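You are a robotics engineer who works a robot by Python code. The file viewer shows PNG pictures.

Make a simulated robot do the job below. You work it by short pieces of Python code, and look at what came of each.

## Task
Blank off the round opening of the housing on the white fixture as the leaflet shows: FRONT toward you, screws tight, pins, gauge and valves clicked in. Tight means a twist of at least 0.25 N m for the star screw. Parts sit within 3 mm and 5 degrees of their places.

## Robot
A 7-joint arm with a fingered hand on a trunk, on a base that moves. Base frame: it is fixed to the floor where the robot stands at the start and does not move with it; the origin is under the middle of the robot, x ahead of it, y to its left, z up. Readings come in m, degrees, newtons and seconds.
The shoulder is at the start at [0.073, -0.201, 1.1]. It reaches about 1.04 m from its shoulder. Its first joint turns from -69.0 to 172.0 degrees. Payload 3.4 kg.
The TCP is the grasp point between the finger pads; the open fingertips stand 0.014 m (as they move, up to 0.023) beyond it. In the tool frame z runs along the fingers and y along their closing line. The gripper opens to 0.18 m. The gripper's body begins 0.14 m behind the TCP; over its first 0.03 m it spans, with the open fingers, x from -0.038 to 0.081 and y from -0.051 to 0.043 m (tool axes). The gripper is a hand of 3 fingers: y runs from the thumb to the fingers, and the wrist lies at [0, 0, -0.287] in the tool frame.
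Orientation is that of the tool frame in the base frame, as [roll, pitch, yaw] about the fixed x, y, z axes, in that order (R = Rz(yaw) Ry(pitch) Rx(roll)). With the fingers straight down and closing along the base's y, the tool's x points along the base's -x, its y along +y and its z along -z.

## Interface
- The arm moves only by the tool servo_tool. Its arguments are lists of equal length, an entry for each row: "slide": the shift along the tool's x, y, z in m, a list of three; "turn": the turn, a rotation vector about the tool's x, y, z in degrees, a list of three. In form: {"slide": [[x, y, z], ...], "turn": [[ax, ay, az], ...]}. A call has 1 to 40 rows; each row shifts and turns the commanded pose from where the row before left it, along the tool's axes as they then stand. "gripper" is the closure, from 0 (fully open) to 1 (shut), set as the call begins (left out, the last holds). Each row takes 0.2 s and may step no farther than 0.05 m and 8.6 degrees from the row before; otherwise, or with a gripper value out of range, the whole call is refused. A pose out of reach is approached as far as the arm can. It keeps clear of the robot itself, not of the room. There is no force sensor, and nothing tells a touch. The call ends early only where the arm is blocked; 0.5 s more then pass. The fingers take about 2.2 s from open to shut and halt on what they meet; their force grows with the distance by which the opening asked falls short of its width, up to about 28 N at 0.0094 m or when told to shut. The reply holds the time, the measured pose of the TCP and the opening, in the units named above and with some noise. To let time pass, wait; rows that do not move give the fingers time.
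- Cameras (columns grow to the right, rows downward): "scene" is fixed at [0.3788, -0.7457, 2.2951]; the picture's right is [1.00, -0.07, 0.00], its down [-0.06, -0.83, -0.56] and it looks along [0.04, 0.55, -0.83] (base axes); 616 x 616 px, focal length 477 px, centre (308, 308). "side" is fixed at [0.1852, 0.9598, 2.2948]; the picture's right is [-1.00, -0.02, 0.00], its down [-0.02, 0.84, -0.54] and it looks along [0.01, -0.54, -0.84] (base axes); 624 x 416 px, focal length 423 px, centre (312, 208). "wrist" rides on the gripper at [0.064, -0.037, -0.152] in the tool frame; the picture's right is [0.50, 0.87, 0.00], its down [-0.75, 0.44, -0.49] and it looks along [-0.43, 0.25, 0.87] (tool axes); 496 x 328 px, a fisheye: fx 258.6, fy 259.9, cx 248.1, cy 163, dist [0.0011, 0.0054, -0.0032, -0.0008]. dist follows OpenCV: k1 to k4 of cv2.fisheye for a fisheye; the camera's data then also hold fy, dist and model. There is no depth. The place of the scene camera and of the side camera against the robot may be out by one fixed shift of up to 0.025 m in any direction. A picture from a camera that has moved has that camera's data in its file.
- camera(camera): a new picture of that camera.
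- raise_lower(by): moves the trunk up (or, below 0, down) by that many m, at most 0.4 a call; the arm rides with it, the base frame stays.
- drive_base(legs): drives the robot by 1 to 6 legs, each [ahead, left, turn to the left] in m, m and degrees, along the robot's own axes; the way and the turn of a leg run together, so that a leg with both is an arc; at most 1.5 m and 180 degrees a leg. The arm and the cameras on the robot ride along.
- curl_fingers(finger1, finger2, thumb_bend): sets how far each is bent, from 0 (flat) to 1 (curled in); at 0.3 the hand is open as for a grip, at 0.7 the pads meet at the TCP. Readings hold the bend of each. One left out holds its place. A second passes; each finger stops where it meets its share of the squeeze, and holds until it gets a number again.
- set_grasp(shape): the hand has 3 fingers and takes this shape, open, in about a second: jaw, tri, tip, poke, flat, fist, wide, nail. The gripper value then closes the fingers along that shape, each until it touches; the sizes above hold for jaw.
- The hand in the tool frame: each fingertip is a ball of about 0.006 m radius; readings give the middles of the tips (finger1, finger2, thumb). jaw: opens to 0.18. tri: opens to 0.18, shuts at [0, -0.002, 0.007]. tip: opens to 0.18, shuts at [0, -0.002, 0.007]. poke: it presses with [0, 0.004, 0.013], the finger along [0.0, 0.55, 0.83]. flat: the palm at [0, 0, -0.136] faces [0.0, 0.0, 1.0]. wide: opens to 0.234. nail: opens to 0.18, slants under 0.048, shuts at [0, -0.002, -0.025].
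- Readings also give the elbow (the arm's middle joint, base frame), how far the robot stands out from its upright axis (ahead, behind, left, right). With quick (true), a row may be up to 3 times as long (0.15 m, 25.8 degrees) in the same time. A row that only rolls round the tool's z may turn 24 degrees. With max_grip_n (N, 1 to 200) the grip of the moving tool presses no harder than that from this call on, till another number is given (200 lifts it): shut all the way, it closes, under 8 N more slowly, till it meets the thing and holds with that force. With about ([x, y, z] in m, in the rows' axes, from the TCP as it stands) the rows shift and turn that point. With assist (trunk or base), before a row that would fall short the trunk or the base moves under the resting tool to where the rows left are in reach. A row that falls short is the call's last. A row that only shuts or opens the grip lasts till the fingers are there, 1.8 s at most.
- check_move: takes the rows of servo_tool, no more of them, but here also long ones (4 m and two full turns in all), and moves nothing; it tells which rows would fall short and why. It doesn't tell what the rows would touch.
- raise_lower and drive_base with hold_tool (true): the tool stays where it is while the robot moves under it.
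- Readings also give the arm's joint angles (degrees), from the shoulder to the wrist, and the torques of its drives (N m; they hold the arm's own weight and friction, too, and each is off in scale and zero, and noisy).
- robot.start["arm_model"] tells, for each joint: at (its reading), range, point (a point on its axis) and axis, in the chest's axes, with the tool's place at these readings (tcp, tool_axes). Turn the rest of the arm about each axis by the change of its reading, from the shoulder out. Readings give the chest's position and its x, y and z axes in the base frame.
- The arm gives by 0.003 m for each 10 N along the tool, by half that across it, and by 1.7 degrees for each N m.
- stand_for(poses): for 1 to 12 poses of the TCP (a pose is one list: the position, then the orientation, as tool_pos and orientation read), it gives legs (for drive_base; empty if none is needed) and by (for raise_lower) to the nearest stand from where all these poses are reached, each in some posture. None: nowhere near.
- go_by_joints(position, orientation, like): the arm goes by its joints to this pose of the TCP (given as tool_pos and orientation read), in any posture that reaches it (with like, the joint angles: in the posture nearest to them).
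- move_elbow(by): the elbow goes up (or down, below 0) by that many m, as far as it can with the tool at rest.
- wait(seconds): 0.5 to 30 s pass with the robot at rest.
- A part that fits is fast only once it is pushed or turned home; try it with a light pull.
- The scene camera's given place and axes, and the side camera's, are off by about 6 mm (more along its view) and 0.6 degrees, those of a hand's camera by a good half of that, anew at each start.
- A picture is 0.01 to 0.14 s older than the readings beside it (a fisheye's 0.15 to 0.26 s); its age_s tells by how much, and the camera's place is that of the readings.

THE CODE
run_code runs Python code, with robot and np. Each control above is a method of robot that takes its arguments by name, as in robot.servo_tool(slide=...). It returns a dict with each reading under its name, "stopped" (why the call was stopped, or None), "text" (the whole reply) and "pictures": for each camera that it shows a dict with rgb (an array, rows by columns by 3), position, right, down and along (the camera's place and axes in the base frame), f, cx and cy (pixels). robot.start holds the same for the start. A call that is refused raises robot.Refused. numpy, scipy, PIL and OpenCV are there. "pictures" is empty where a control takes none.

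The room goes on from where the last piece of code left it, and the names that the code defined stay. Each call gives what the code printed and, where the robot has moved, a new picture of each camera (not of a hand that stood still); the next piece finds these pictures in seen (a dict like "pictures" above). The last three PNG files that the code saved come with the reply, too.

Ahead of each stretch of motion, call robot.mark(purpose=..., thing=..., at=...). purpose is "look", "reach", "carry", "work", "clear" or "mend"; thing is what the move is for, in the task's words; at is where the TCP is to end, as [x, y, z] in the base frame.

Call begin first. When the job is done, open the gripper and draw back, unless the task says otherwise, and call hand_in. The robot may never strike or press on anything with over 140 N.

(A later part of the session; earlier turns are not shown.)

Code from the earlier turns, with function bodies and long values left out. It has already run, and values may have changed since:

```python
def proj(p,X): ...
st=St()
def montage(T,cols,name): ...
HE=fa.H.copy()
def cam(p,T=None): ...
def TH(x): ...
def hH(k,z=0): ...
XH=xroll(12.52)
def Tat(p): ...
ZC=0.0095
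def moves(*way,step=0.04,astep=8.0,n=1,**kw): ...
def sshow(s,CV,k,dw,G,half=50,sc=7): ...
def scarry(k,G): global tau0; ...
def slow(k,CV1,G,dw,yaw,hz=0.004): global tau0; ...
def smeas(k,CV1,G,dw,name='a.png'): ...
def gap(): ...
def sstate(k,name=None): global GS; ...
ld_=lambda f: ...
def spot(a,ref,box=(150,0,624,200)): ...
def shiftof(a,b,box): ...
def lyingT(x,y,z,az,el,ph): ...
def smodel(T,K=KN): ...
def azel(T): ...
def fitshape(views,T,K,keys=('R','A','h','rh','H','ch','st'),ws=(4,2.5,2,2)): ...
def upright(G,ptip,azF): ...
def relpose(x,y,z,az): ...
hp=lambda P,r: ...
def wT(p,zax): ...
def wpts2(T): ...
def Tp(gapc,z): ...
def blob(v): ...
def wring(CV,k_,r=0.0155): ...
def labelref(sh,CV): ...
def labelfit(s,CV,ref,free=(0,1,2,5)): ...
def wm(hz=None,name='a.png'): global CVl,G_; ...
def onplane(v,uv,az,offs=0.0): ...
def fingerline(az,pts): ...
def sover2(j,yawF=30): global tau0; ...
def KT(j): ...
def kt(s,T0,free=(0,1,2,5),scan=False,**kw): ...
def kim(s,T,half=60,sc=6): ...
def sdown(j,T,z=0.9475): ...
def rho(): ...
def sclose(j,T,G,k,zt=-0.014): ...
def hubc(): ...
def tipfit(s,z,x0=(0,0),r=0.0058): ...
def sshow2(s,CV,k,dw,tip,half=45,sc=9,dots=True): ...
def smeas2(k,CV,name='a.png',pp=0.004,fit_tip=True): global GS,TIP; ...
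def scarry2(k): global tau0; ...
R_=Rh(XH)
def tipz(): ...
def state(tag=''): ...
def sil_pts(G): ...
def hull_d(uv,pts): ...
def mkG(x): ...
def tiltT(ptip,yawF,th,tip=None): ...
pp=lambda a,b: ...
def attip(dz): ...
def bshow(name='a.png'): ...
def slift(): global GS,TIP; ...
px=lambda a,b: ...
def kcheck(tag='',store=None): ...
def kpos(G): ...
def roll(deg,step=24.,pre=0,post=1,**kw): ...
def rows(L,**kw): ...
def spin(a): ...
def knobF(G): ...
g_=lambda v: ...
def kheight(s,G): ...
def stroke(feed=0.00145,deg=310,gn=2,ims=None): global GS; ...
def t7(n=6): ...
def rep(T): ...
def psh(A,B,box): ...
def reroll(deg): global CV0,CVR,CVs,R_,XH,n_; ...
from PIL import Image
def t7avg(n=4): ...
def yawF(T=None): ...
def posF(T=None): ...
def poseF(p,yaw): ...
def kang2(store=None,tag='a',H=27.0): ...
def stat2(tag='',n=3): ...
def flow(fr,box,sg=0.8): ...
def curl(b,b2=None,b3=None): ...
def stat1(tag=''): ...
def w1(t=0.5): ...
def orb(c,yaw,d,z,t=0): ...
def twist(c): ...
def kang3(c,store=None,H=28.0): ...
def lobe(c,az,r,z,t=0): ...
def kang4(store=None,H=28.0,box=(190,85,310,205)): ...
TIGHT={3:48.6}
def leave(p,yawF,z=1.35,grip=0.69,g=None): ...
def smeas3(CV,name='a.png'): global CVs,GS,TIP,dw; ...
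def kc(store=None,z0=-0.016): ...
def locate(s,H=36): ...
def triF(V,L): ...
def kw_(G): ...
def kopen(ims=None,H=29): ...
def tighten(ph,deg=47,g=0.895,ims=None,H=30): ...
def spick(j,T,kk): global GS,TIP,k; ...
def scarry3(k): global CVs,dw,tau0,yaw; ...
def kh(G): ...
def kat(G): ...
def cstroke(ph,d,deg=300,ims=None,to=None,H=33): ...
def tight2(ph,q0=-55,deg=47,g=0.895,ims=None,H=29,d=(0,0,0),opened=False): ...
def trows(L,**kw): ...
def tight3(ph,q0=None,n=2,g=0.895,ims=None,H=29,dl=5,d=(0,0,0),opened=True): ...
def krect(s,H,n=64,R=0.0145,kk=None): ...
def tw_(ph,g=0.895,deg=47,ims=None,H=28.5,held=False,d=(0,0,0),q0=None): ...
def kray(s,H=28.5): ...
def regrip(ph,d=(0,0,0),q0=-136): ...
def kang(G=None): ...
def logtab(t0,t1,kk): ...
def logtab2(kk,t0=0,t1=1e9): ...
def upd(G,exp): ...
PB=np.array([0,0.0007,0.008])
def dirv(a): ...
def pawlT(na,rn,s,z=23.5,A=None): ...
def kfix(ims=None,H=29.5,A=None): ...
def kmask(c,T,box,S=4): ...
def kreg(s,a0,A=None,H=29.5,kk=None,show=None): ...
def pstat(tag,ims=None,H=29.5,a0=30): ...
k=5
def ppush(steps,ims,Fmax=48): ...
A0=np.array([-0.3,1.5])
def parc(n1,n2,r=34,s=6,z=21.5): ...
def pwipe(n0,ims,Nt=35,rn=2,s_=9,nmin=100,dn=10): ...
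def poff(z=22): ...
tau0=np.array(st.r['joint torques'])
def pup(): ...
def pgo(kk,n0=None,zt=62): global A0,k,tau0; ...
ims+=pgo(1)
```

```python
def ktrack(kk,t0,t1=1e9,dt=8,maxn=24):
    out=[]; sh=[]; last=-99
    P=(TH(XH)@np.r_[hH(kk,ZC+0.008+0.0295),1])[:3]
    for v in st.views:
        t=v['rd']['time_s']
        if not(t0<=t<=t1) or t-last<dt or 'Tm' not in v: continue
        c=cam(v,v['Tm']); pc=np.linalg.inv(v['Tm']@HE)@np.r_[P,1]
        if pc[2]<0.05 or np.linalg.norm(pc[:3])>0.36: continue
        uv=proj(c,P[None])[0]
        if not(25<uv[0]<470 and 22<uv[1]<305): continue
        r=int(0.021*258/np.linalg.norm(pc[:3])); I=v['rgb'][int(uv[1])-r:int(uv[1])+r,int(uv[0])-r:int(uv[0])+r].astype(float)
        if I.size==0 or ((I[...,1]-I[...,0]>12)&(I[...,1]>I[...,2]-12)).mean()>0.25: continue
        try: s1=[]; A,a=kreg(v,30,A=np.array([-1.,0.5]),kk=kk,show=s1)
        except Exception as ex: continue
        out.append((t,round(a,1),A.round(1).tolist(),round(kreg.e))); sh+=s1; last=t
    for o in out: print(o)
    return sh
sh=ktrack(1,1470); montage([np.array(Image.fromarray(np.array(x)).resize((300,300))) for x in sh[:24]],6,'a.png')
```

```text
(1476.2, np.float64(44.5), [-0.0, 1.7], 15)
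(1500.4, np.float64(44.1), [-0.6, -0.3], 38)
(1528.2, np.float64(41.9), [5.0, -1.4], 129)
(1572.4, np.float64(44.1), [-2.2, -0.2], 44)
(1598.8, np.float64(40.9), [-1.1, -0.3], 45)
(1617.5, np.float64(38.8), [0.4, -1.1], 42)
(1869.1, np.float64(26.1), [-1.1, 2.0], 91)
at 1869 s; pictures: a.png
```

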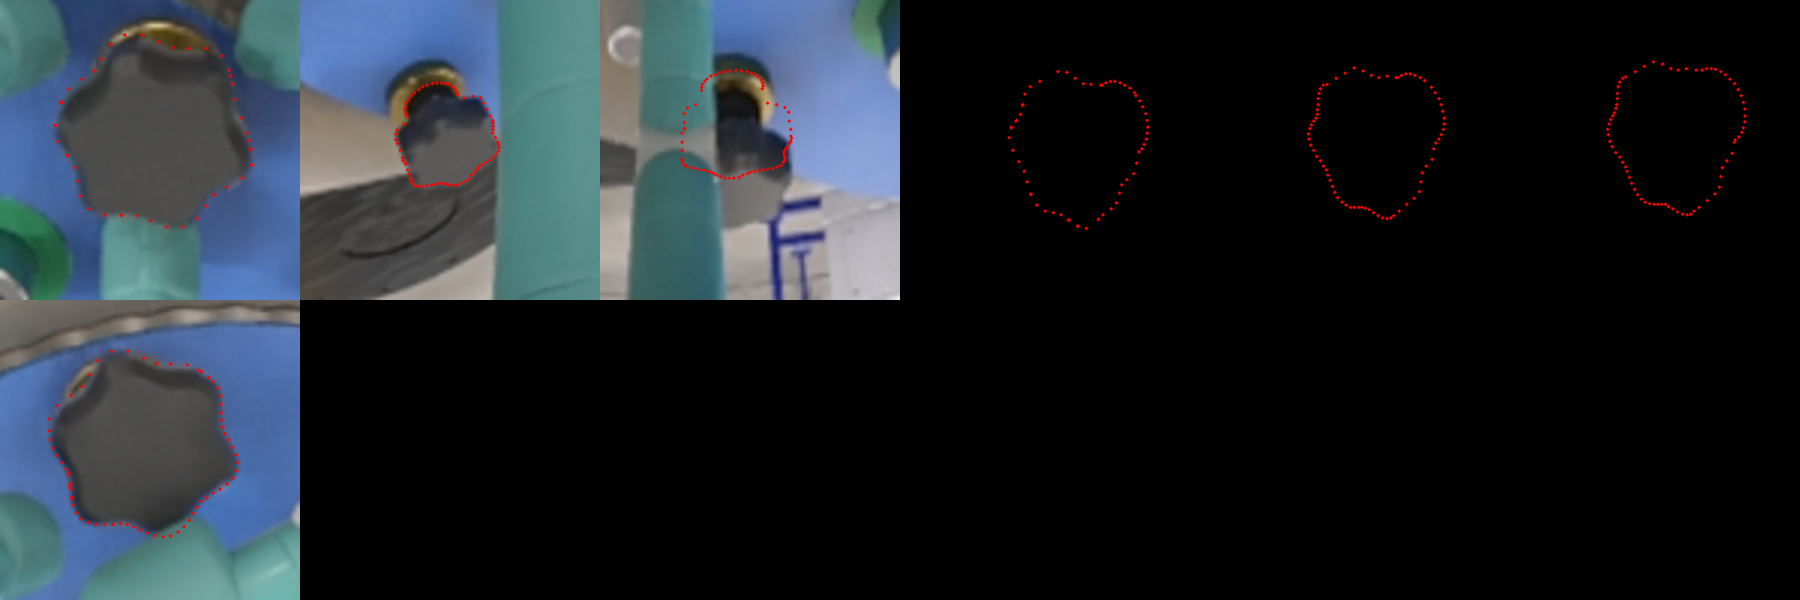

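```python
allsh=[]
for kk,t0 in ((3,1010),(9,1120),(7,1321),(11,1679),(5,1834)):
    print('k',kk); sh=ktrack(kk,t0,dt=12); allsh+=sh[::max(1,len(sh)//6)][:6]
montage([np.array(Image.fromarray(np.array(x)).resize((300,300))) for x in allsh[:30]],6,'a.png')
```

```text
k 3
(1012.9, np.float64(48.1), [-0.9, 0.1], 32)
(1346.5, np.float64(28.3), [-0.7, -0.1], 231)
(1360.7, np.float64(24.8), [-4.0, 2.3], 159)
(1381.0, np.float64(32.8), [-4.3, 2.2], 199)
(1399.6, np.float64(20.2), [-1.1, 2.4], 133)
(1423.8, np.float64(25.3), [0.3, 0.3], 88)
(1436.8, np.float64(20.4), [-0.8, 1.7], 260)
(1463.3, np.float64(20.4), [1.3, 1.1], 77)
(1476.2, np.float64(18.9), [1.4, 0.4], 81)
(1598.8, np.float64(18.4), [0.9, -2.2], 154)
(1704.9, np.float64(29.9), [4.0, 1.1], 59)
(1725.1, np.float64(12.6), [-7.8, -0.8], 35)
(1743.7, np.float64(4.3), [-8.9, -2.6], 33)
(1763.4, np.float64(56.9), [-2.8, -3.0], 40)
(1779.5, np.float64(2.2), [-8.1, 0.1], 35)
(1793.6, np.float64(53.6), [-1.6, 0.6], 60)
(1838.3, np.float64(45.3), [0.2, 2.3], 41)
(1854.7, np.float64(29.2), [-0.8, 0.2], 26)
k 9
(1121.9, np.float64(33.3), [-1.5, 1.0], 148)
(1134.0, np.float64(59.8), [-1.3, 0.4], 25)
(1150.3, np.float64(0.1), [-0.5, 1.4], 30)
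(1164.8, np.float64(14.5), [0.4, 2.2], 45)
(1178.3, np.float64(30.6), [-0.5, 1.3], 63)
(1203.4, np.float64(11.8), [1.2, -1.5], 271)
(1231.6, np.float64(31.3), [-1.4, -0.1], 57)
(1271.7, np.float64(28.8), [-0.9, -0.2], 31)
(1299.8, np.float64(24.7), [-2.6, 2.4], 246)
(1314.6, np.float64(13.8), [1.2, -0.1], 102)
(1506.7, np.float64(0.8), [0.7, 0.6], 19)
(1559.1, np.float64(55.5), [-0.1, 0.8], 16)
(1572.4, np.float64(47.4), [-3.1, 0.2], 20)
(1592.3, np.float64(30.5), [-1.8, 0.4], 16)
(1604.9, np.float64(30.5), [-0.0, 2.1], 15)
(1617.5, np.float64(29.9), [-0.3, 1.4], 30)
(1630.7, np.float64(24.2), [-2.9, -0.8], 33)
(1643.5, np.float64(24.0), [-3.6, -0.3], 50)
(1667.7, np.float64(13.7), [0.6, 1.5], 15)
(1680.1, np.float64(11.7), [-1.3, 1.2], 15)
k 7
(1321.5, np.float64(42.4), [-0.9, 0.3], 68)
(1639.6, np.float64(25.2), [3.8, 1.3], 121)
(1667.7, np.float64(26.1), [6.2, 1.0], 146)
(1763.4, np.float64(11.9), [-2.0, -0.3], 27)
(1775.8, np.float64(9.2), [-1.0, 0.5], 57)
(1787.9, np.float64(10.7), [-0.4, 0.4], 31)
(1800.5, np.float64(8.4), [-1.9, 0.9], 39)
k 11
(1680.1, np.float64(54.4), [-1.0, 1.0], 33)
k 5
(1835.2, np.float64(36.9), [-2.1, 1.8], 18)
(1854.7, np.float64(35.7), [0.1, -0.7], 17)
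at 1869 s; pictures: a.png
```

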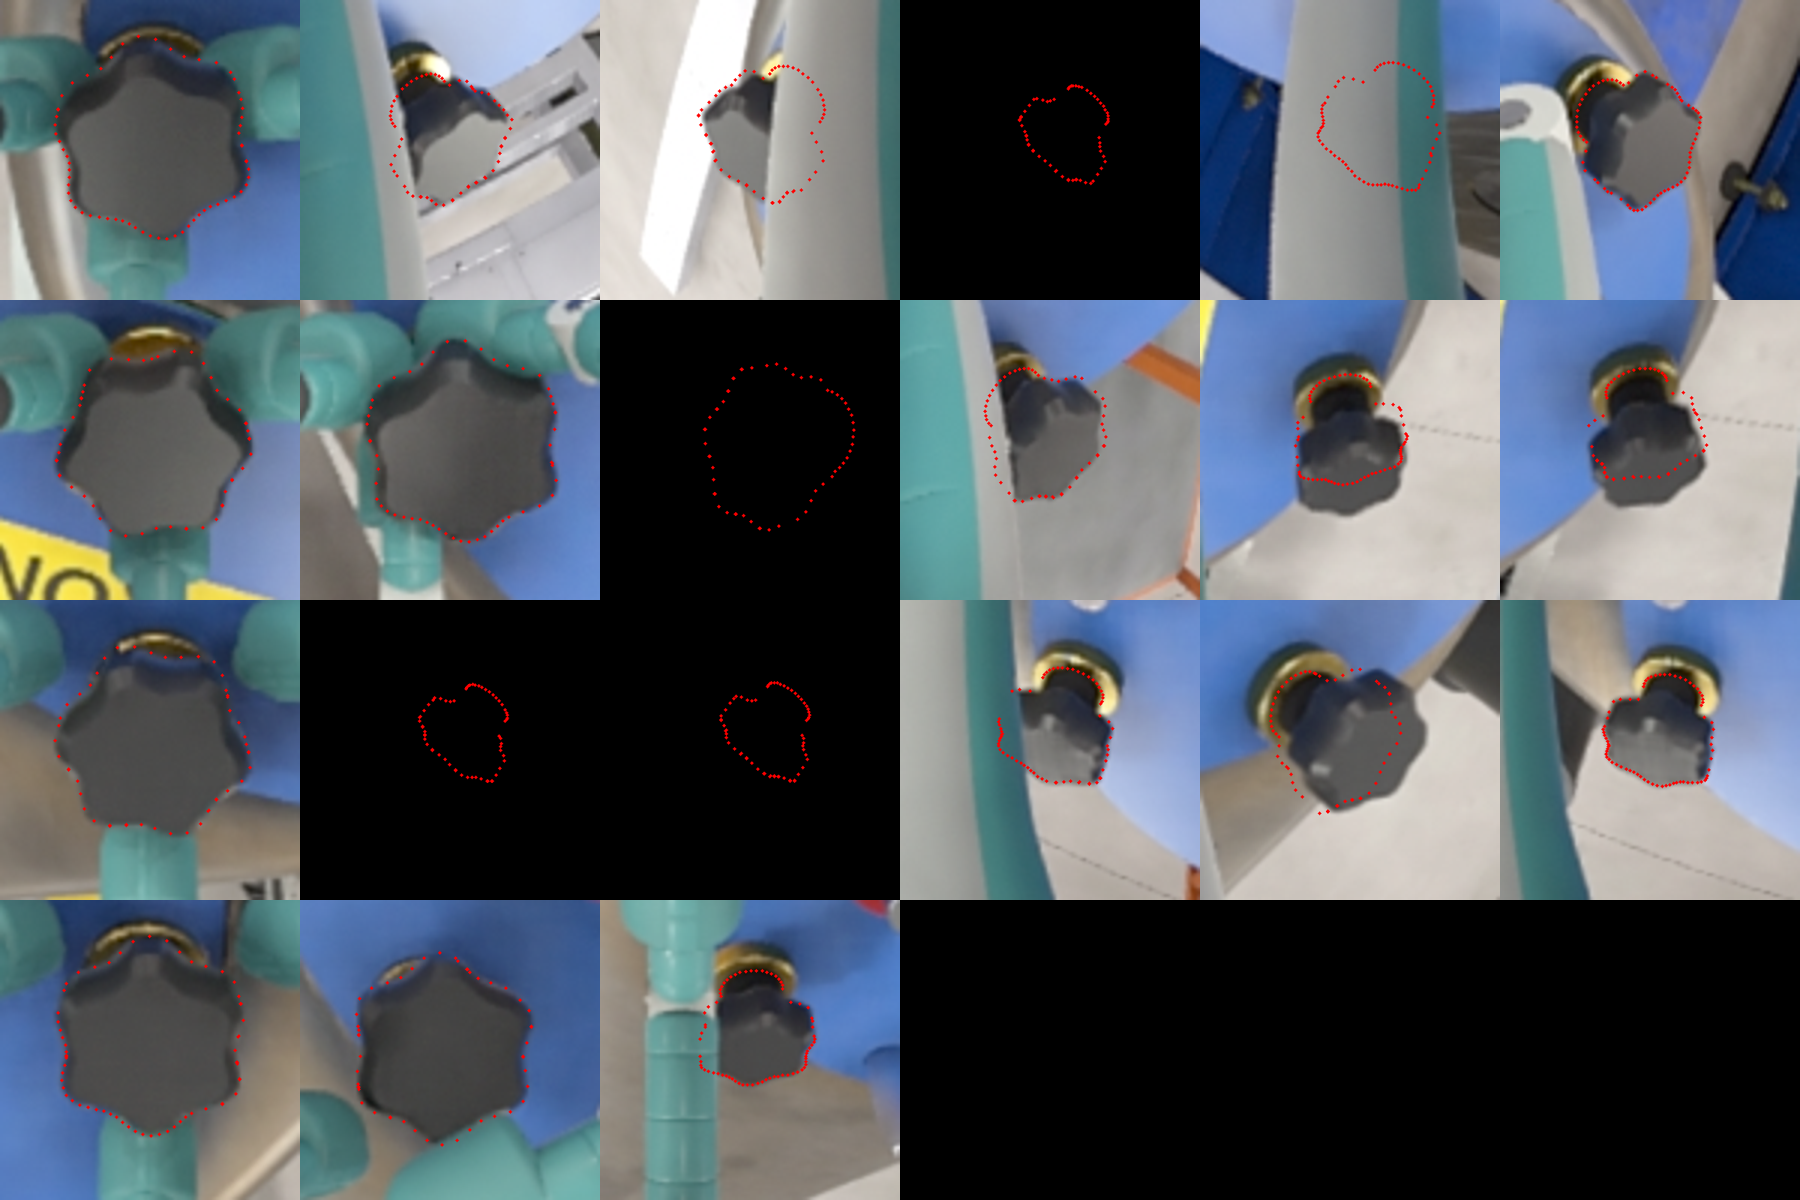

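```python
def pwipe(n0,ims,Nt=40,rn=-3,s_=9,nmin=105,dn=12,goal=0.42):
    "press and go round with the lobe until the knob holds the goal twist"
    na=n0; robot.mark(purpose='work',thing='star screw',at=[round(float(x),3) for x in pawlT(n0-30,18,8,21.5)[:3,3]])
    while na>=nmin:
        moves(pawlT(na,rn,s_,21.5),step=0.009,n=0); a0=pstat.a; pstat('n %.0f rn %.0f'%(na,rn),ims,a0=a0); d=(pstat.a-a0+20)%60-20; ppush.cum+=d
        Fm=np.hypot(*pstat.F[:2])
        if Fm>62 or np.hypot(*(pstat.A-A0))>5 or abs(pstat.F[2])>25: print('halt'); break
        if pstat.tq>goal: print('holds'); break
        rn=float(np.clip(rn+(Fm-Nt)/2.5+0.7,-14,10)); na-=dn
    print('turned %.1f'%ppush.cum)
ims=[]; moves(*parc(160,184)[1:],pawlT(184,25,8,21.5),step=0.015,n=0); pwipe(182,ims); montage(ims,4,'a.png')
```

```text
n 182 rn -3 KNOB 53.1 at [-2.  -0.6] e 56 | n 157 rn 19.8 s 7.0 z 22.4 | F [-22.4   4.   -2.2] N 22.2 T -5.1 | rxF 0.26 t7 0.07 tip [ 0.2 -1.9 10. ]
n 170 rn -9 KNOB 5.5 at [-0.5 -0.2] e 81 | n 144 rn 19.0 s 5.8 z 24.2 | F [-28.7  13.8  -3.6] N 31.4 T -5.4 | rxF 0.29 t7 0.02 tip [ 0.2 -2.8  8.1]
n 158 rn -12 KNOB 17.1 at [-0.6  0.4] e 36 | n 133 rn 19.2 s 5.4 z 25.1 | F [-32.6  24.4  -6.2] N 40.1 T -7.3 | rxF 0.36 t7 0.07 tip [ 0.5 -3.6  9. ]
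n 146 rn -11 KNOB 13.6 at [-0.8  0.3] e 33 | n 136 rn 18.2 s 5.9 z 21.9 | F [-30.1  28.9  -6.8] N 41.7 T 0.2 | rxF 0.24 t7 0.13 tip [ 0.3 -2.5  9.1]
n 134 rn -9 KNOB 19.0 at [ 0.9 -0.3] e 25 | n 131 rn 19.3 s 2.0 z 22.5 | F [-36.1  46.3 -14.1] N 58.6 T 3.1 | rxF 0.06 t7 0.11 tip [ 0.1 -0.1  7.8]
n 122 rn -1 KNOB 18.8 at [-1.  -0.4] e 21 | n 131 rn 20.9 s 5.5 z 24.6 | F [-24.6  43.6  -5.7] N 49.0 T 10.2 | rxF 0.05 t7 0.17 tip [-0.5  0.3  6.8]
n 110 rn 4 KNOB 20.3 at [-1.7  0.2] e 14 | n 70 rn 20.5 s 4.0 z 24.4 | F [-5.  25.4  4.3] N 22.1 T -13.5 | rxF 0.36 t7 -0.01 tip [ 0.  -4.4  8.1]
turned 54.3
at 1882 s; pictures: scene, wrist, side, a.png
```

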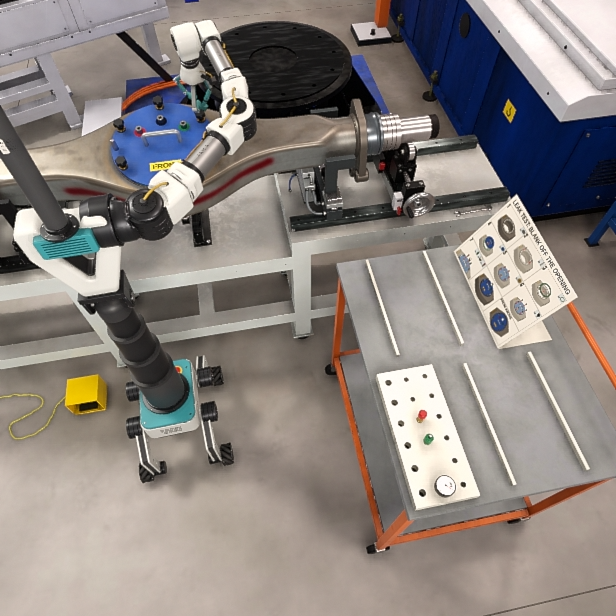

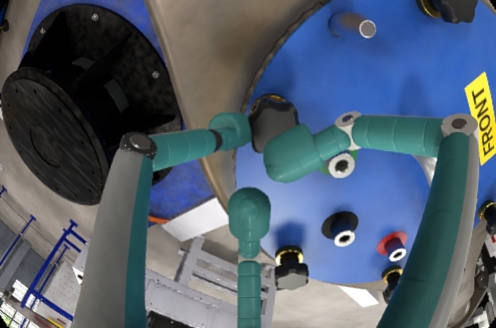

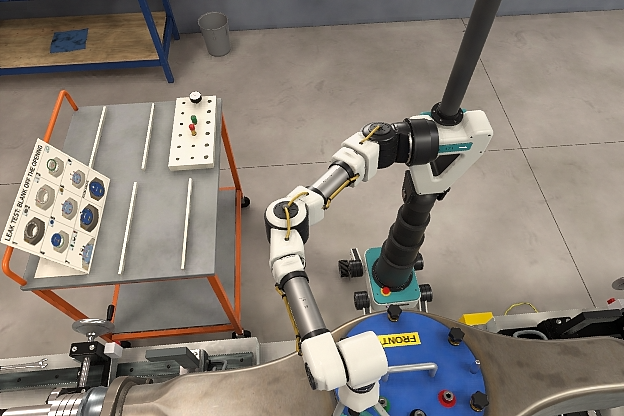

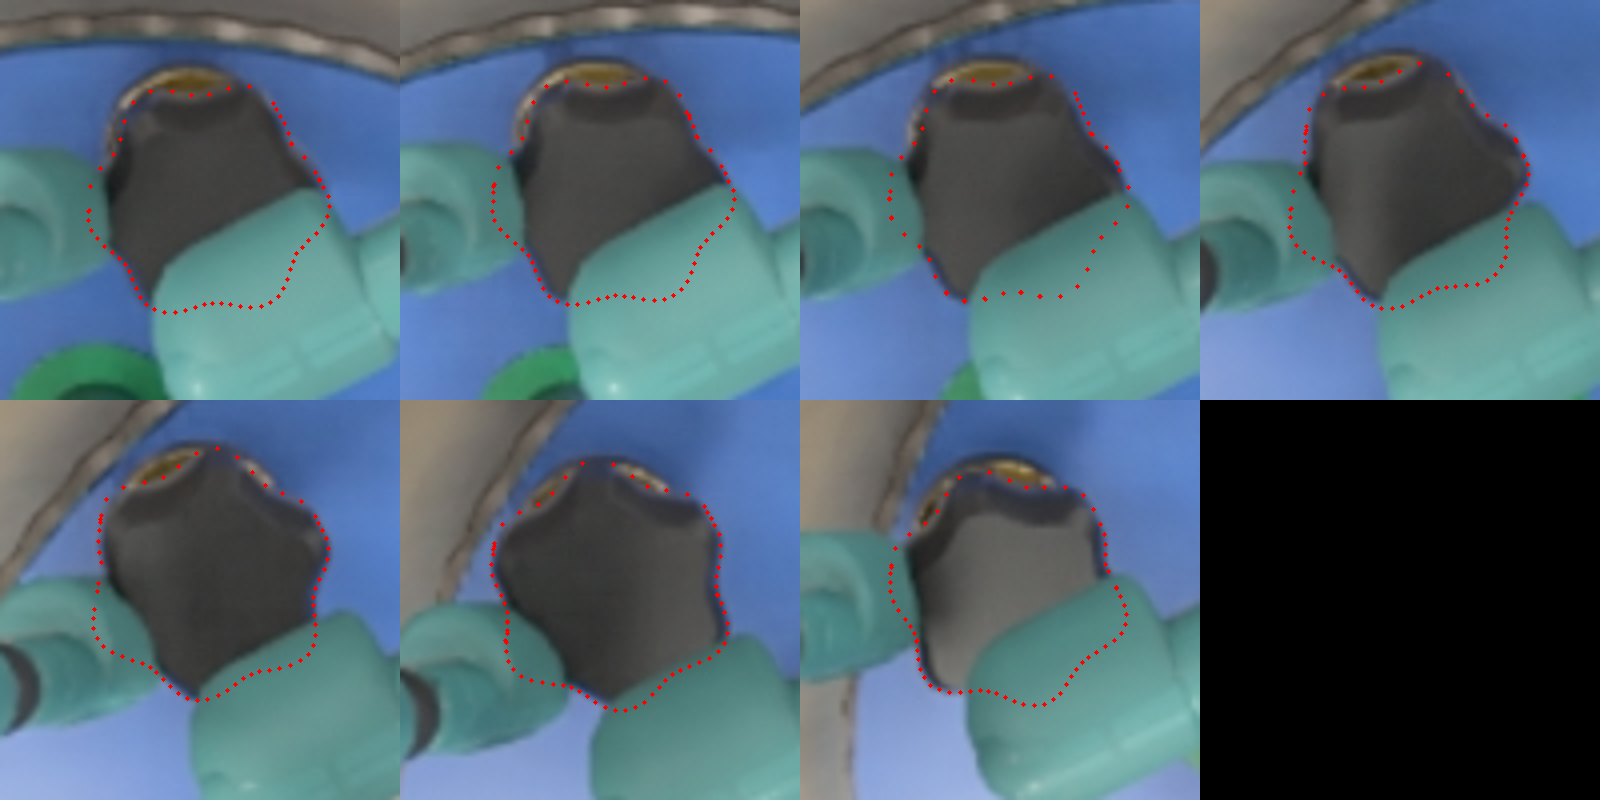

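```python
ims=[]
for na,rn,s_ in ((106,-2,8),(102,-6,8)):
    moves(pawlT(na,rn,s_,21.5),step=0.008,n=0); pstat('n %.0f rn %.0f'%(na,rn),ims,a0=pstat.a)
    if pstat.tq>0.44 or np.hypot(*pstat.F[:2])>45: break
moves(*poff(),step=0.010,n=0); ims+=pup(); montage(ims,4,'a.png')
```

```text
n 106 rn -2 KNOB 19.1 at [-1.3  0.6] e 14 | n 71 rn 18.8 s 4.6 z 22.5 | F [-6.9 40.5  2. ] N 36.0 T -19.8 | rxF 0.54 t7 0.14 tip [ 0.  -5.9 10. ]
up KNOB 18.3 at [-0.6  0.6] e 23 | n 72 rn 32.5 s -0.9 z 61.9 | F [0.2 0.1 1.4] N 0.2 T 0.1 | rxF -0.00 t7 -0.01 tip [-0.4 -0.2  8. ]
at 1886 s; pictures: scene, wrist, side, a.png
```

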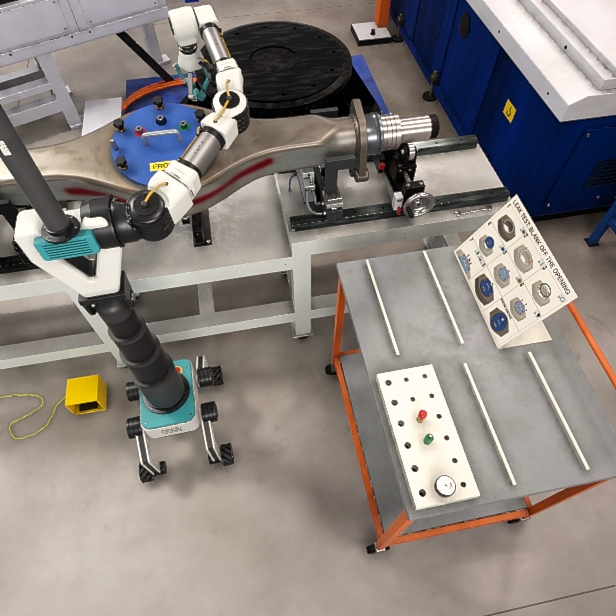

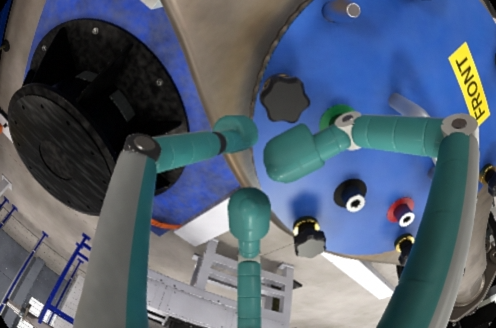

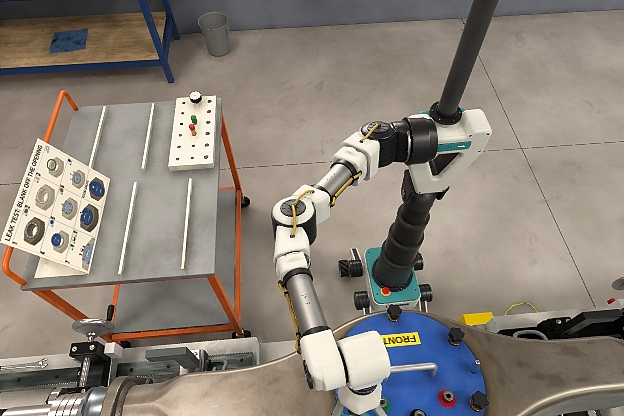

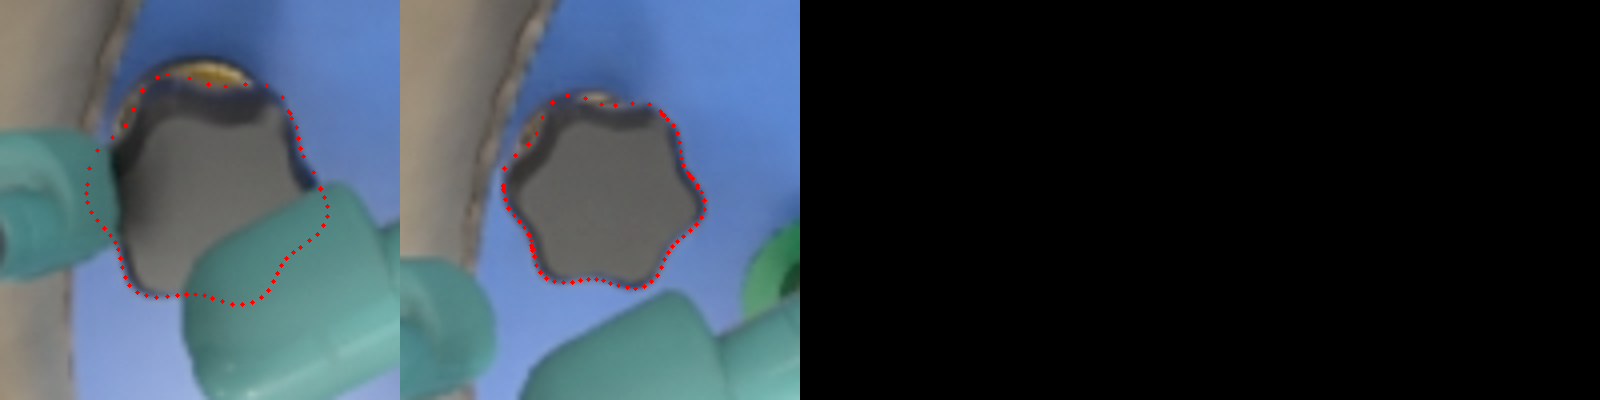

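```python
def pgo(kk,zt=62):
    global k,A0,tau0
    k=kk; A0=np.array([-1.2,0.3]); robot.mark(purpose='reach',thing='star screw',at=[round(float(x),3) for x in pawlT(180,28,7,21.5)[:3,3]])
    moves(pawlT(180,34,7,zt),step=0.03,n=3); ims=[]; pstat('k %d'%kk,ims,a0=30); n0=(30-pstat.a-150)%60+150
    moves(pawlT(n0+5,32,5,21.5),step=0.02,n=2); tau0=np.array(st.r['joint torques']); pstat('down',ims,a0=pstat.a); A0=(pstat.A+A0)/2; ppush.cum=0; pgo.n0=n0; return ims
def pturn(n0,ims,goal=0.42,Fs=(30,37,42,45,45,45)):
    "push the groove's lobe round, keeping the line of push 25 degrees off the groove"
    robot.mark(purpose='work',thing='star screw',at=[round(float(x),3) for x in pawlT(n0-30,18,8,21.5)[:3,3]]); na=n0+3; rn=-3
    for i,Ft in enumerate(Fs):
        moves(pawlT(na,rn,9,21.5),step=0.009,n=0); a0=pstat.a; pstat('n %.0f rn %.0f'%(na,rn),ims,a0=a0); d=(pstat.a-a0+15)%60-15; ppush.cum+=d
        Fm=np.hypot(*pstat.F[:2])
        if Fm>60 or np.hypot(*(pstat.A-A0))>5 or abs(pstat.F[2])>25: print('halt'); break
        if pstat.tq>goal: print('holds'); break
        na2=min(na-3,pstat.na+(15 if d>5 else 28)); rn=float(np.clip(rn+(Fm-Fs[min(i+1,len(Fs)-1)])/2.2+0.08*(na-na2),-16,10)); na=max(na2,na-16)
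        if na<100: break
    print('turned %.1f'%ppush.cum)
ims=pgo(11); pturn(pgo.n0,ims); montage(ims,4,'a.png')
```

```text
k 11 KNOB 50.3 at [-1.7  0.6] e 62 | n 160 rn 35.7 s -4.9 z 62.7 | F [1.4 0.9 8.4] N -1.1 T 1.3 | rxF -0.04 t7 0.08 tip [-0.4 -0.2  8. ]
down KNOB 52.2 at [-0.3  1.5] e 44 | n 158 rn 33.5 s 1.8 z 22.8 | F [0. 0. 0.] N 0.0 T 0.0 | rxF -0.00 t7 -0.02 tip [-0.4 -0.2  8. ]
n 163 rn -3 KNOB 53.4 at [-0.4  1.2] e 60 | n 157 rn 20.1 s 6.1 z 23.7 | F [-34.6  17.7 -11.2] N 38.8 T 2.4 | rxF 0.19 t7 0.04 tip [-0.4 -0.2  8. ]
n 160 rn -2 KNOB 52.3 at [-0.4  0.7] e 43 | n 158 rn 20.1 s 7.3 z 23.4 | F [-35.   18.9 -11.6] N 39.5 T 4.3 | rxF 0.20 t7 0.1 tip [-0.4 -0.2  8. ]
n 157 rn -3 KNOB 51.3 at [-0.1  1.4] e 46 | n 159 rn 20.5 s 7.9 z 22.7 | F [-36.3  21.6 -12.3] N 41.7 T 6.9 | rxF 0.19 t7 0.13 tip [-0.4 -0.2  8. ]
n 154 rn -4 KNOB 52.3 at [-0.4  1.4] e 38 | n 158 rn 19.7 s 6.3 z 22.4 | F [-45.8  30.  -17. ] N 53.7 T 10.4 | rxF 0.14 t7 0.02 tip [0.2 1.2 8.4]
n 151 rn 1 KNOB 51.3 at [-1.  1.] e 51 | n 159 rn 18.9 s 10.9 z 25.4 | F [-30.   21.8  -7.4] N 35.9 T 9.4 | rxF 0.21 t7 0.09 tip [ 0.  -1.3  8.3]
n 148 rn -2 KNOB 53.3 at [-0.9 -0.2] e 37 | n 97 rn 19.0 s 2.7 z 25.3 | F [-19.2  24.1   2.1] N 26.2 T -16.3 | rxF 0.38 t7 0.11 tip [ 0.2 -6.   8.7]
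turned 1.0
at 1899 s; pictures: scene, wrist, side, a.png
```

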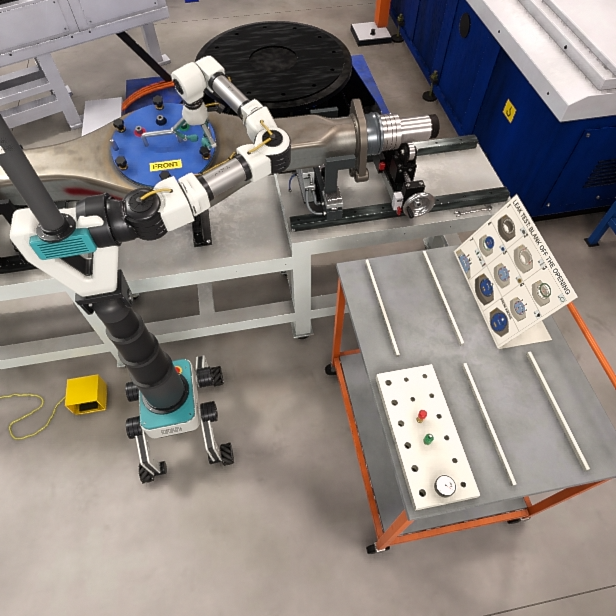

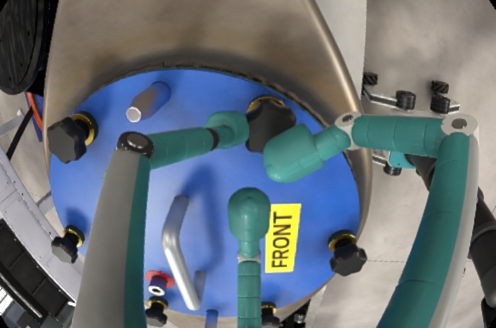

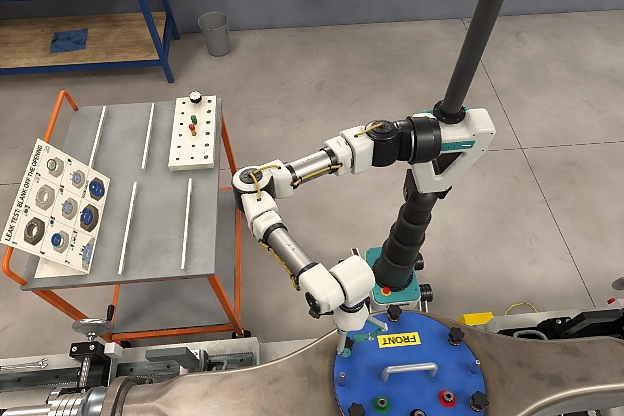

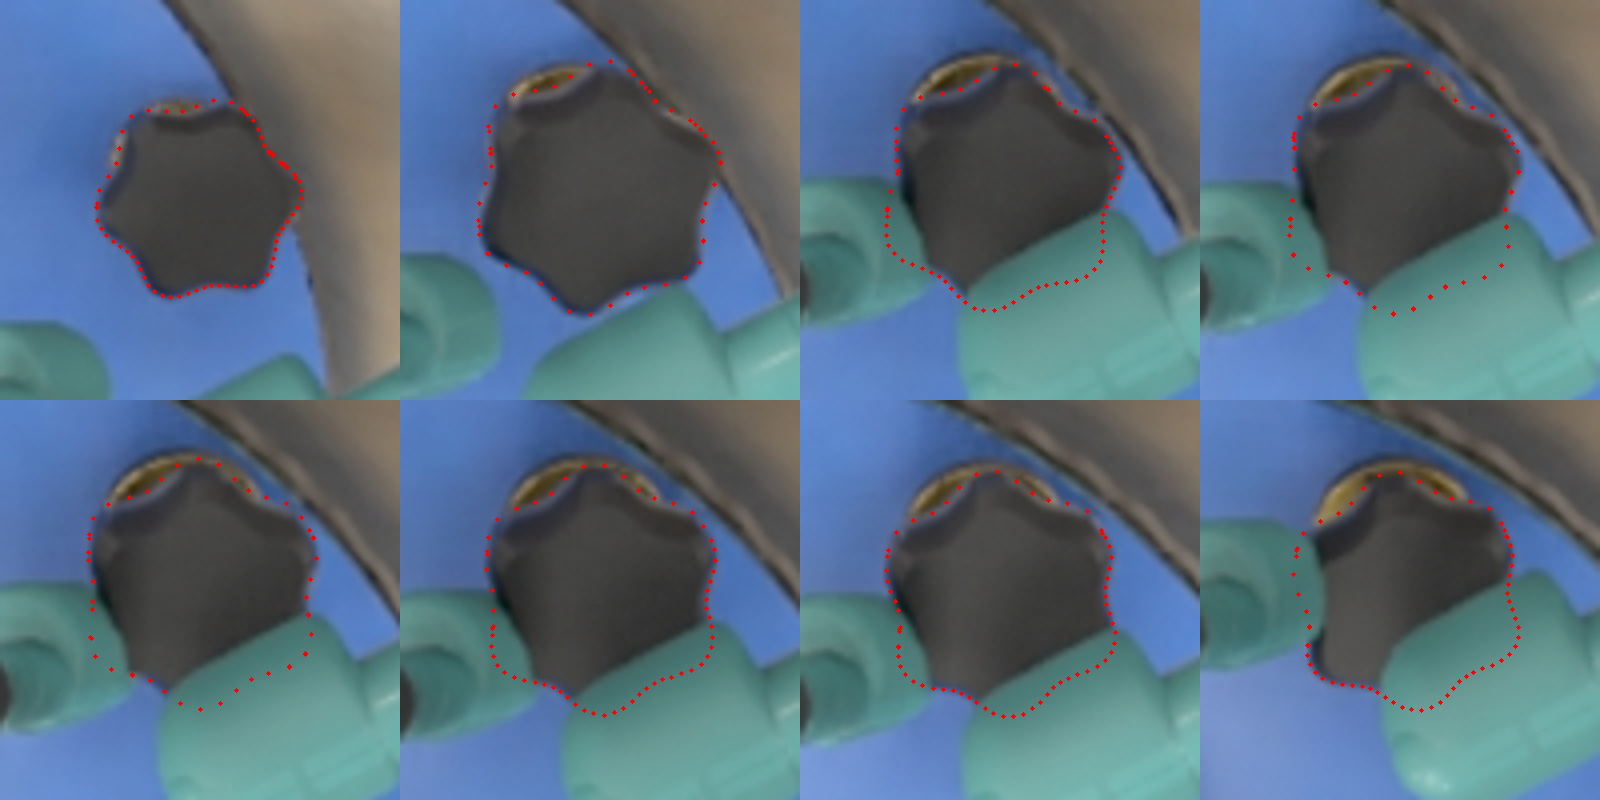

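```python
ims=[]
moves(pawlT(143,-6,8,21.5),step=0.008,n=0); pstat('deeper',ims,a0=pstat.a)
moves(*poff(),step=0.010,n=0); ims+=pup(); ims+=pgo(9); montage(ims,4,'a.png')
```

```text
deeper KNOB 53.2 at [-0.   0.7] e 31 | n 97 rn 19.3 s 6.3 z 26.9 | F [-21.   29.1   1.4] N 31.4 T -17.4 | rxF 0.53 t7 0.12 tip [ 0.  -8.1  8.8]
up KNOB 51.8 at [-0.6  0.5] e 70 | n 98 rn 31.6 s 4.1 z 62.6 | F [ 0.3  0.2 -0.2] N 0.2 T 0.3 | rxF -0.01 t7 0.01 tip [-0.5  0.   8.7]
k 9 KNOB 8.9 at [-1.4 -0.6] e 89 | n 141 rn 31.5 s -14.8 z 63.3 | F [0.  0.4 0.5] N 0.2 T 0.3 | rxF -0.01 t7 -0.02 tip [-0.5  0.   8.7]
down KNOB 8.4 at [0.2 1. ] e 43 | n 202 rn 33.9 s 2.2 z 21.4 | F [0. 0. 0.] N 0.0 T 0.0 | rxF 0.00 t7 0.05 tip [-0.5  0.   8.7]
at 1907 s; pictures: scene, wrist, side, a.png
```

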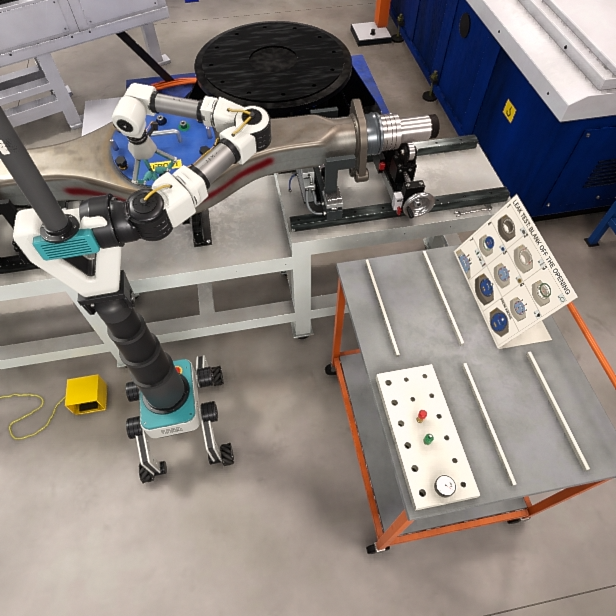

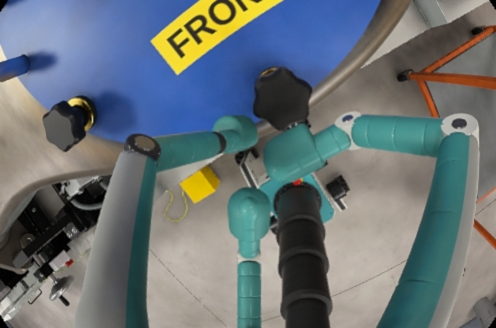

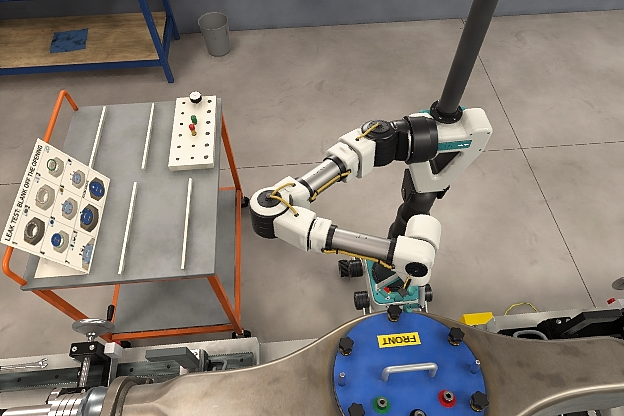

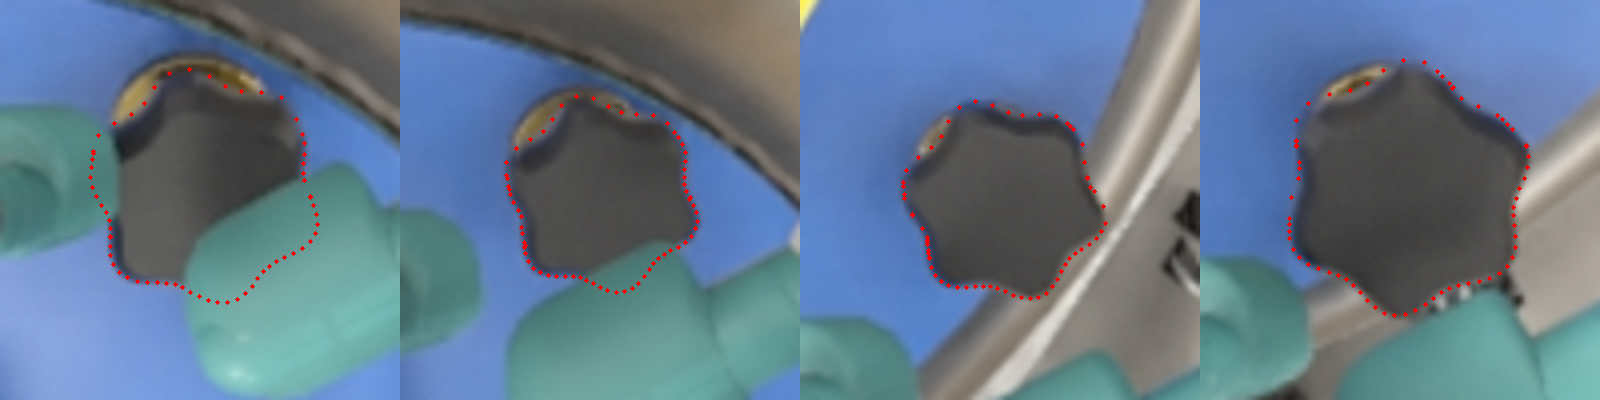

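```python
def pturn(n0,ims,goal=0.42,rn=4,F0=24,nmin=98):
    "push the groove's lobe round; once it stalls, let the thumb drop into the next groove and press until it holds the goal"
    robot.mark(purpose='work',thing='star screw',at=[round(float(x),3) for x in pawlT(n0-30,18,8,21.5)[:3,3]]); na=n0+2; Ft=F0; s_=9; pturn.ok=False
    for i in range(12):
        moves(pawlT(na,rn,s_,21.5),step=0.009,n=0); a0=pstat.a; pstat('n %.0f rn %.0f'%(na,rn),ims,a0=a0); d=(pstat.a-a0+15)%60-15; ppush.cum+=d
        Fm=np.hypot(*pstat.F[:2]); lead=na-pstat.na
        if Fm>60 or np.hypot(*(pstat.A-A0))>5 or abs(pstat.F[2])>25: print('halt'); break
        if pstat.tq>goal: print('holds'); pturn.ok=True; break
        if lead>32 and d<6: dn=4; Ft=min(Fm+9,44); s_=8
        elif d>6: dn=min(18,max(6,lead+2)); Ft=min(Ft+4,36); s_=9
        else: dn=10; Ft=min(Ft+3,34); s_=10.5
        rn=float(np.clip(rn+(Fm-Ft)/2.2+0.08*dn,-16,10)); na-=dn
        if na<nmin: print('end of stroke'); break
    print('turned %.1f'%ppush.cum)
ims=[]; pturn(pgo.n0,ims,rn=6,F0=20); montage(ims,4,'a.png')
```

```text
n 203 rn 6 KNOB 24.1 at [-1.  -0.6] e 51 | n 186 rn 19.4 s 7.4 z 25.7 | F [-23.2  -2.9  -5. ] N 23.4 T -0.5 | rxF 0.18 t7 0.03 tip [ 0.1 -0.6  7.5]
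n 185 rn 7 KNOB 31.6 at [-1.3  2.3] e 72 | n 178 rn 20.5 s 9.0 z 24.8 | F [-25.3   2.1  -5.8] N 25.4 T 1.4 | rxF 0.20 t7 0.04 tip [ 0.1 -0.6  7.5]
n 176 rn 7 KNOB 36.6 at [-0.7  0.9] e 30 | n 173 rn 20.8 s 9.1 z 25.0 | F [-27.9   4.2  -6.9] N 28.2 T 1.0 | rxF 0.24 t7 0.03 tip [-0.1 -0.2  7.7]
n 166 rn 6 KNOB 38.7 at [3.8 0.1] e 24 | n 111 rn 21.2 s -7.9 z 25.3 | F [-16.1   8.6   1.5] N 13.9 T -11.9 | rxF 0.14 t7 -0.06 tip [-0.6 -1.6  7.7]
n 162 rn 2 KNOB 36.9 at [-1.   0.6] e 30 | n 113 rn 19.6 s -1.7 z 26.0 | F [-22.   12.8   4.3] N 20.4 T -15.3 | rxF 0.26 t7 0.04 tip [-0.4 -3.1  8.5]
n 158 rn -1 KNOB 39.4 at [-1.7 -0.1] e 26 | n 111 rn 19.9 s 2.5 z 26.3 | F [-24.3  16.1   5.1] N 23.6 T -17.0 | rxF 0.40 t7 0.05 tip [ 0.2 -5.   8.9]
n 154 rn -5 KNOB 40.9 at [-1.5 -0.7] e 23 | n 109 rn 19.7 s 5.9 z 26.0 | F [-26.6  20.    4. ] N 27.6 T -18.6 | rxF 0.53 t7 0.07 tip [ 0.  -6.9  9. ]
holds
turned 32.5
at 1915 s; pictures: scene, wrist, side, a.png
```

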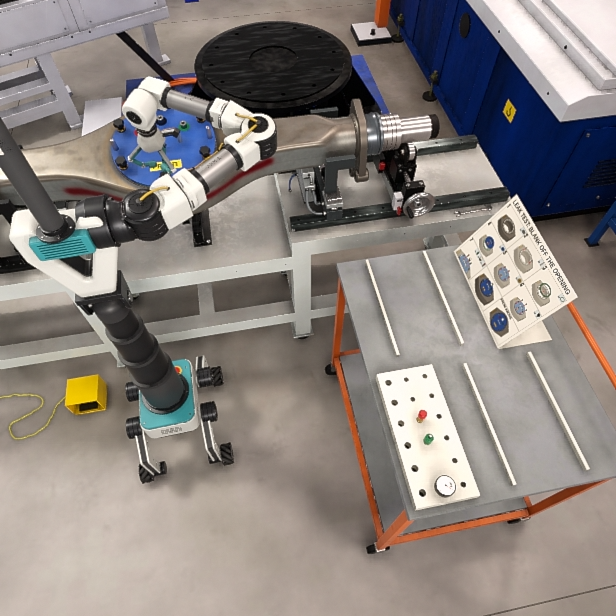

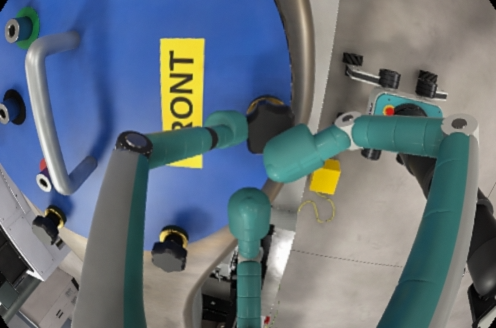

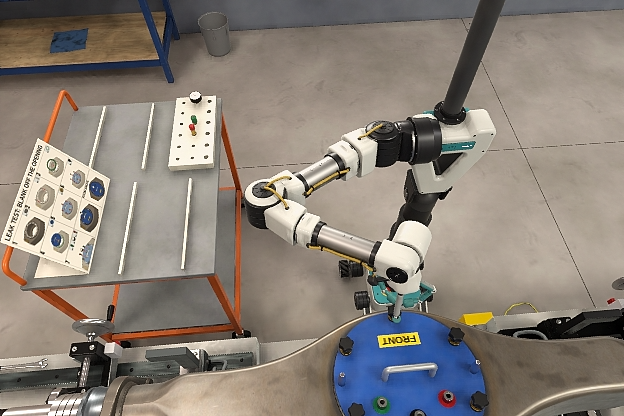

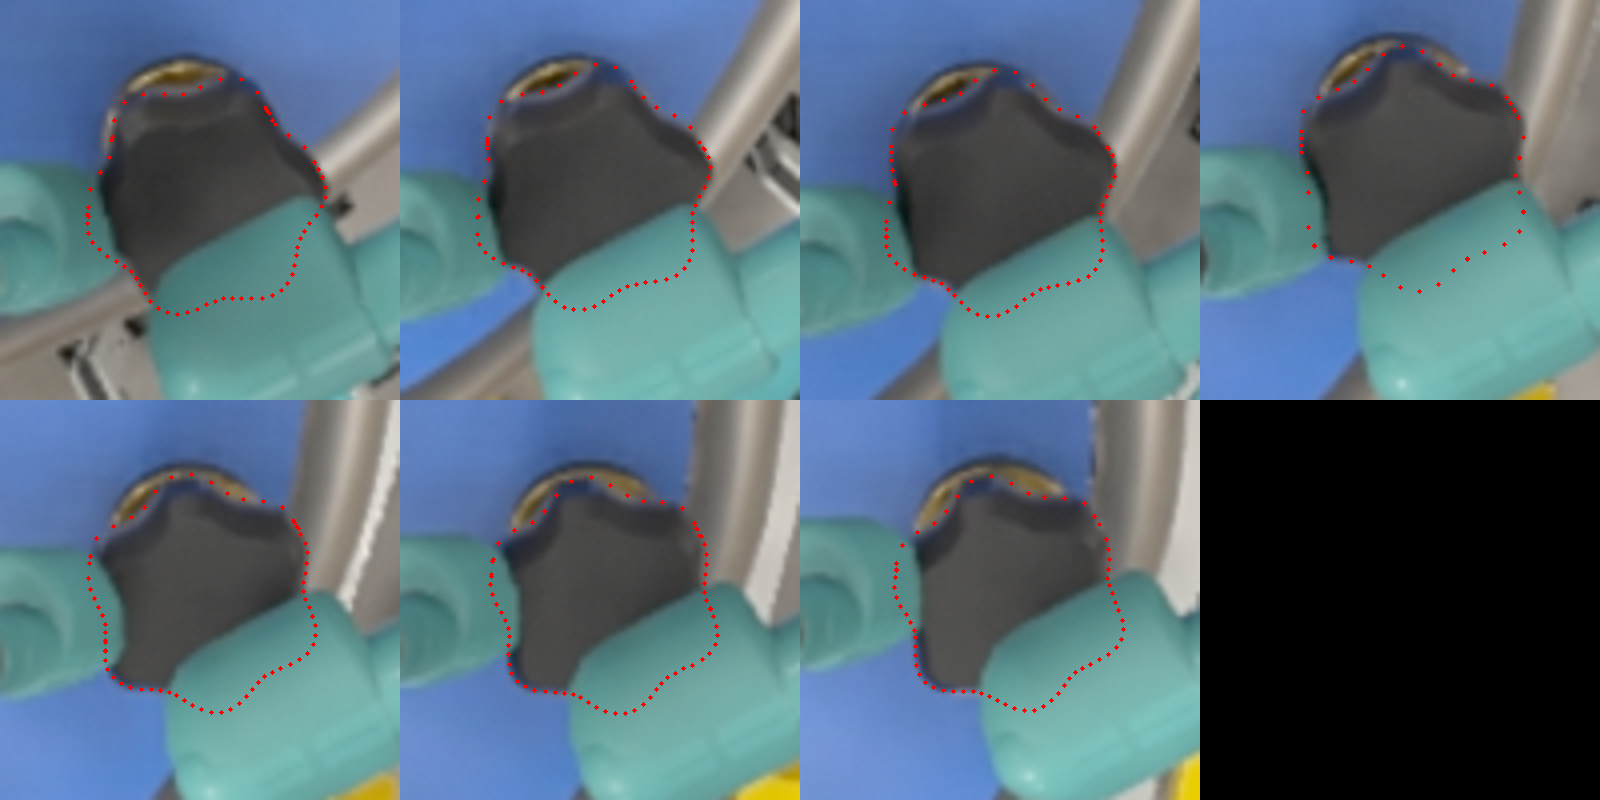

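```python
ims=[]
moves(*poff(),step=0.010,n=0); ims+=pup(); ims+=pgo(7); pturn(pgo.n0,ims,rn=5,F0=22); montage(ims,4,'a.png')
```

```text
up KNOB 38.4 at [-2.6 -0.8] e 58 | n 112 rn 32.1 s 1.2 z 65.0 | F [-0.3 -0.4 -3.4] N -0.3 T -0.4 | rxF 0.01 t7 0.02 tip [ 0.2 -0.6  6.3]
k 7 KNOB 9.1 at [-1.3  0.5] e 58 | n 141 rn 31.9 s -15.7 z 66.0 | F [-0.5 -1.7 -8.4] N -0.7 T -1.7 | rxF 0.06 t7 0.07 tip [ 0.2 -0.6  6.3]
down KNOB 8.5 at [-1.  -0.6] e 25 | n 201 rn 31.8 s 5.5 z 23.3 | F [0. 0. 0.] N 0.0 T 0.0 | rxF 0.00 t7 -0.06 tip [ 0.2 -0.6  6.3]
n 203 rn 5 KNOB 11.0 at [-2.   1.2] e 6 | n 199 rn 21.1 s 9.4 z 23.7 | F [-21.3  -5.5  -7.1] N 21.9 T 1.8 | rxF 0.17 t7 0.03 tip [ 0.2 -0.6  6.3]
n 193 rn 4 KNOB 11.0 at [-1.9  0.2] e 22 | n 139 rn 20.0 s 0.3 z 26.5 | F [-16.6   2.7   0.8] N 14.3 T -8.9 | rxF 0.18 t7 0.06 tip [ 0.7 -2.1  7.4]
n 189 rn 1 KNOB 12.4 at [-0.5  0.6] e 9 | n 138 rn 18.8 s -0.8 z 26.7 | F [-23.8   3.6   1.2] N 20.0 T -13.4 | rxF 0.24 t7 0.02 tip [ 0.7 -2.1  7.4]
n 185 rn -3 KNOB 9.1 at [-0.8  0.3] e 2 | n 141 rn 18.6 s 2.6 z 23.8 | F [-27.6   6.1   1.3] N 25.3 T -12.7 | rxF 0.30 t7 0.08 tip [ 0.7 -3.7  9.2]
n 181 rn -7 KNOB 11.0 at [-1.8  0.5] e 2 | n 139 rn 20.1 s 6.1 z 26.1 | F [-32.3   8.5   0.1] N 29.9 T -14.7 | rxF 0.48 t7 0.16 tip [-0.5 -6.6  8.8]
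holds
turned 2.4
at 1928 s; pictures: scene, wrist, side, a.png
```

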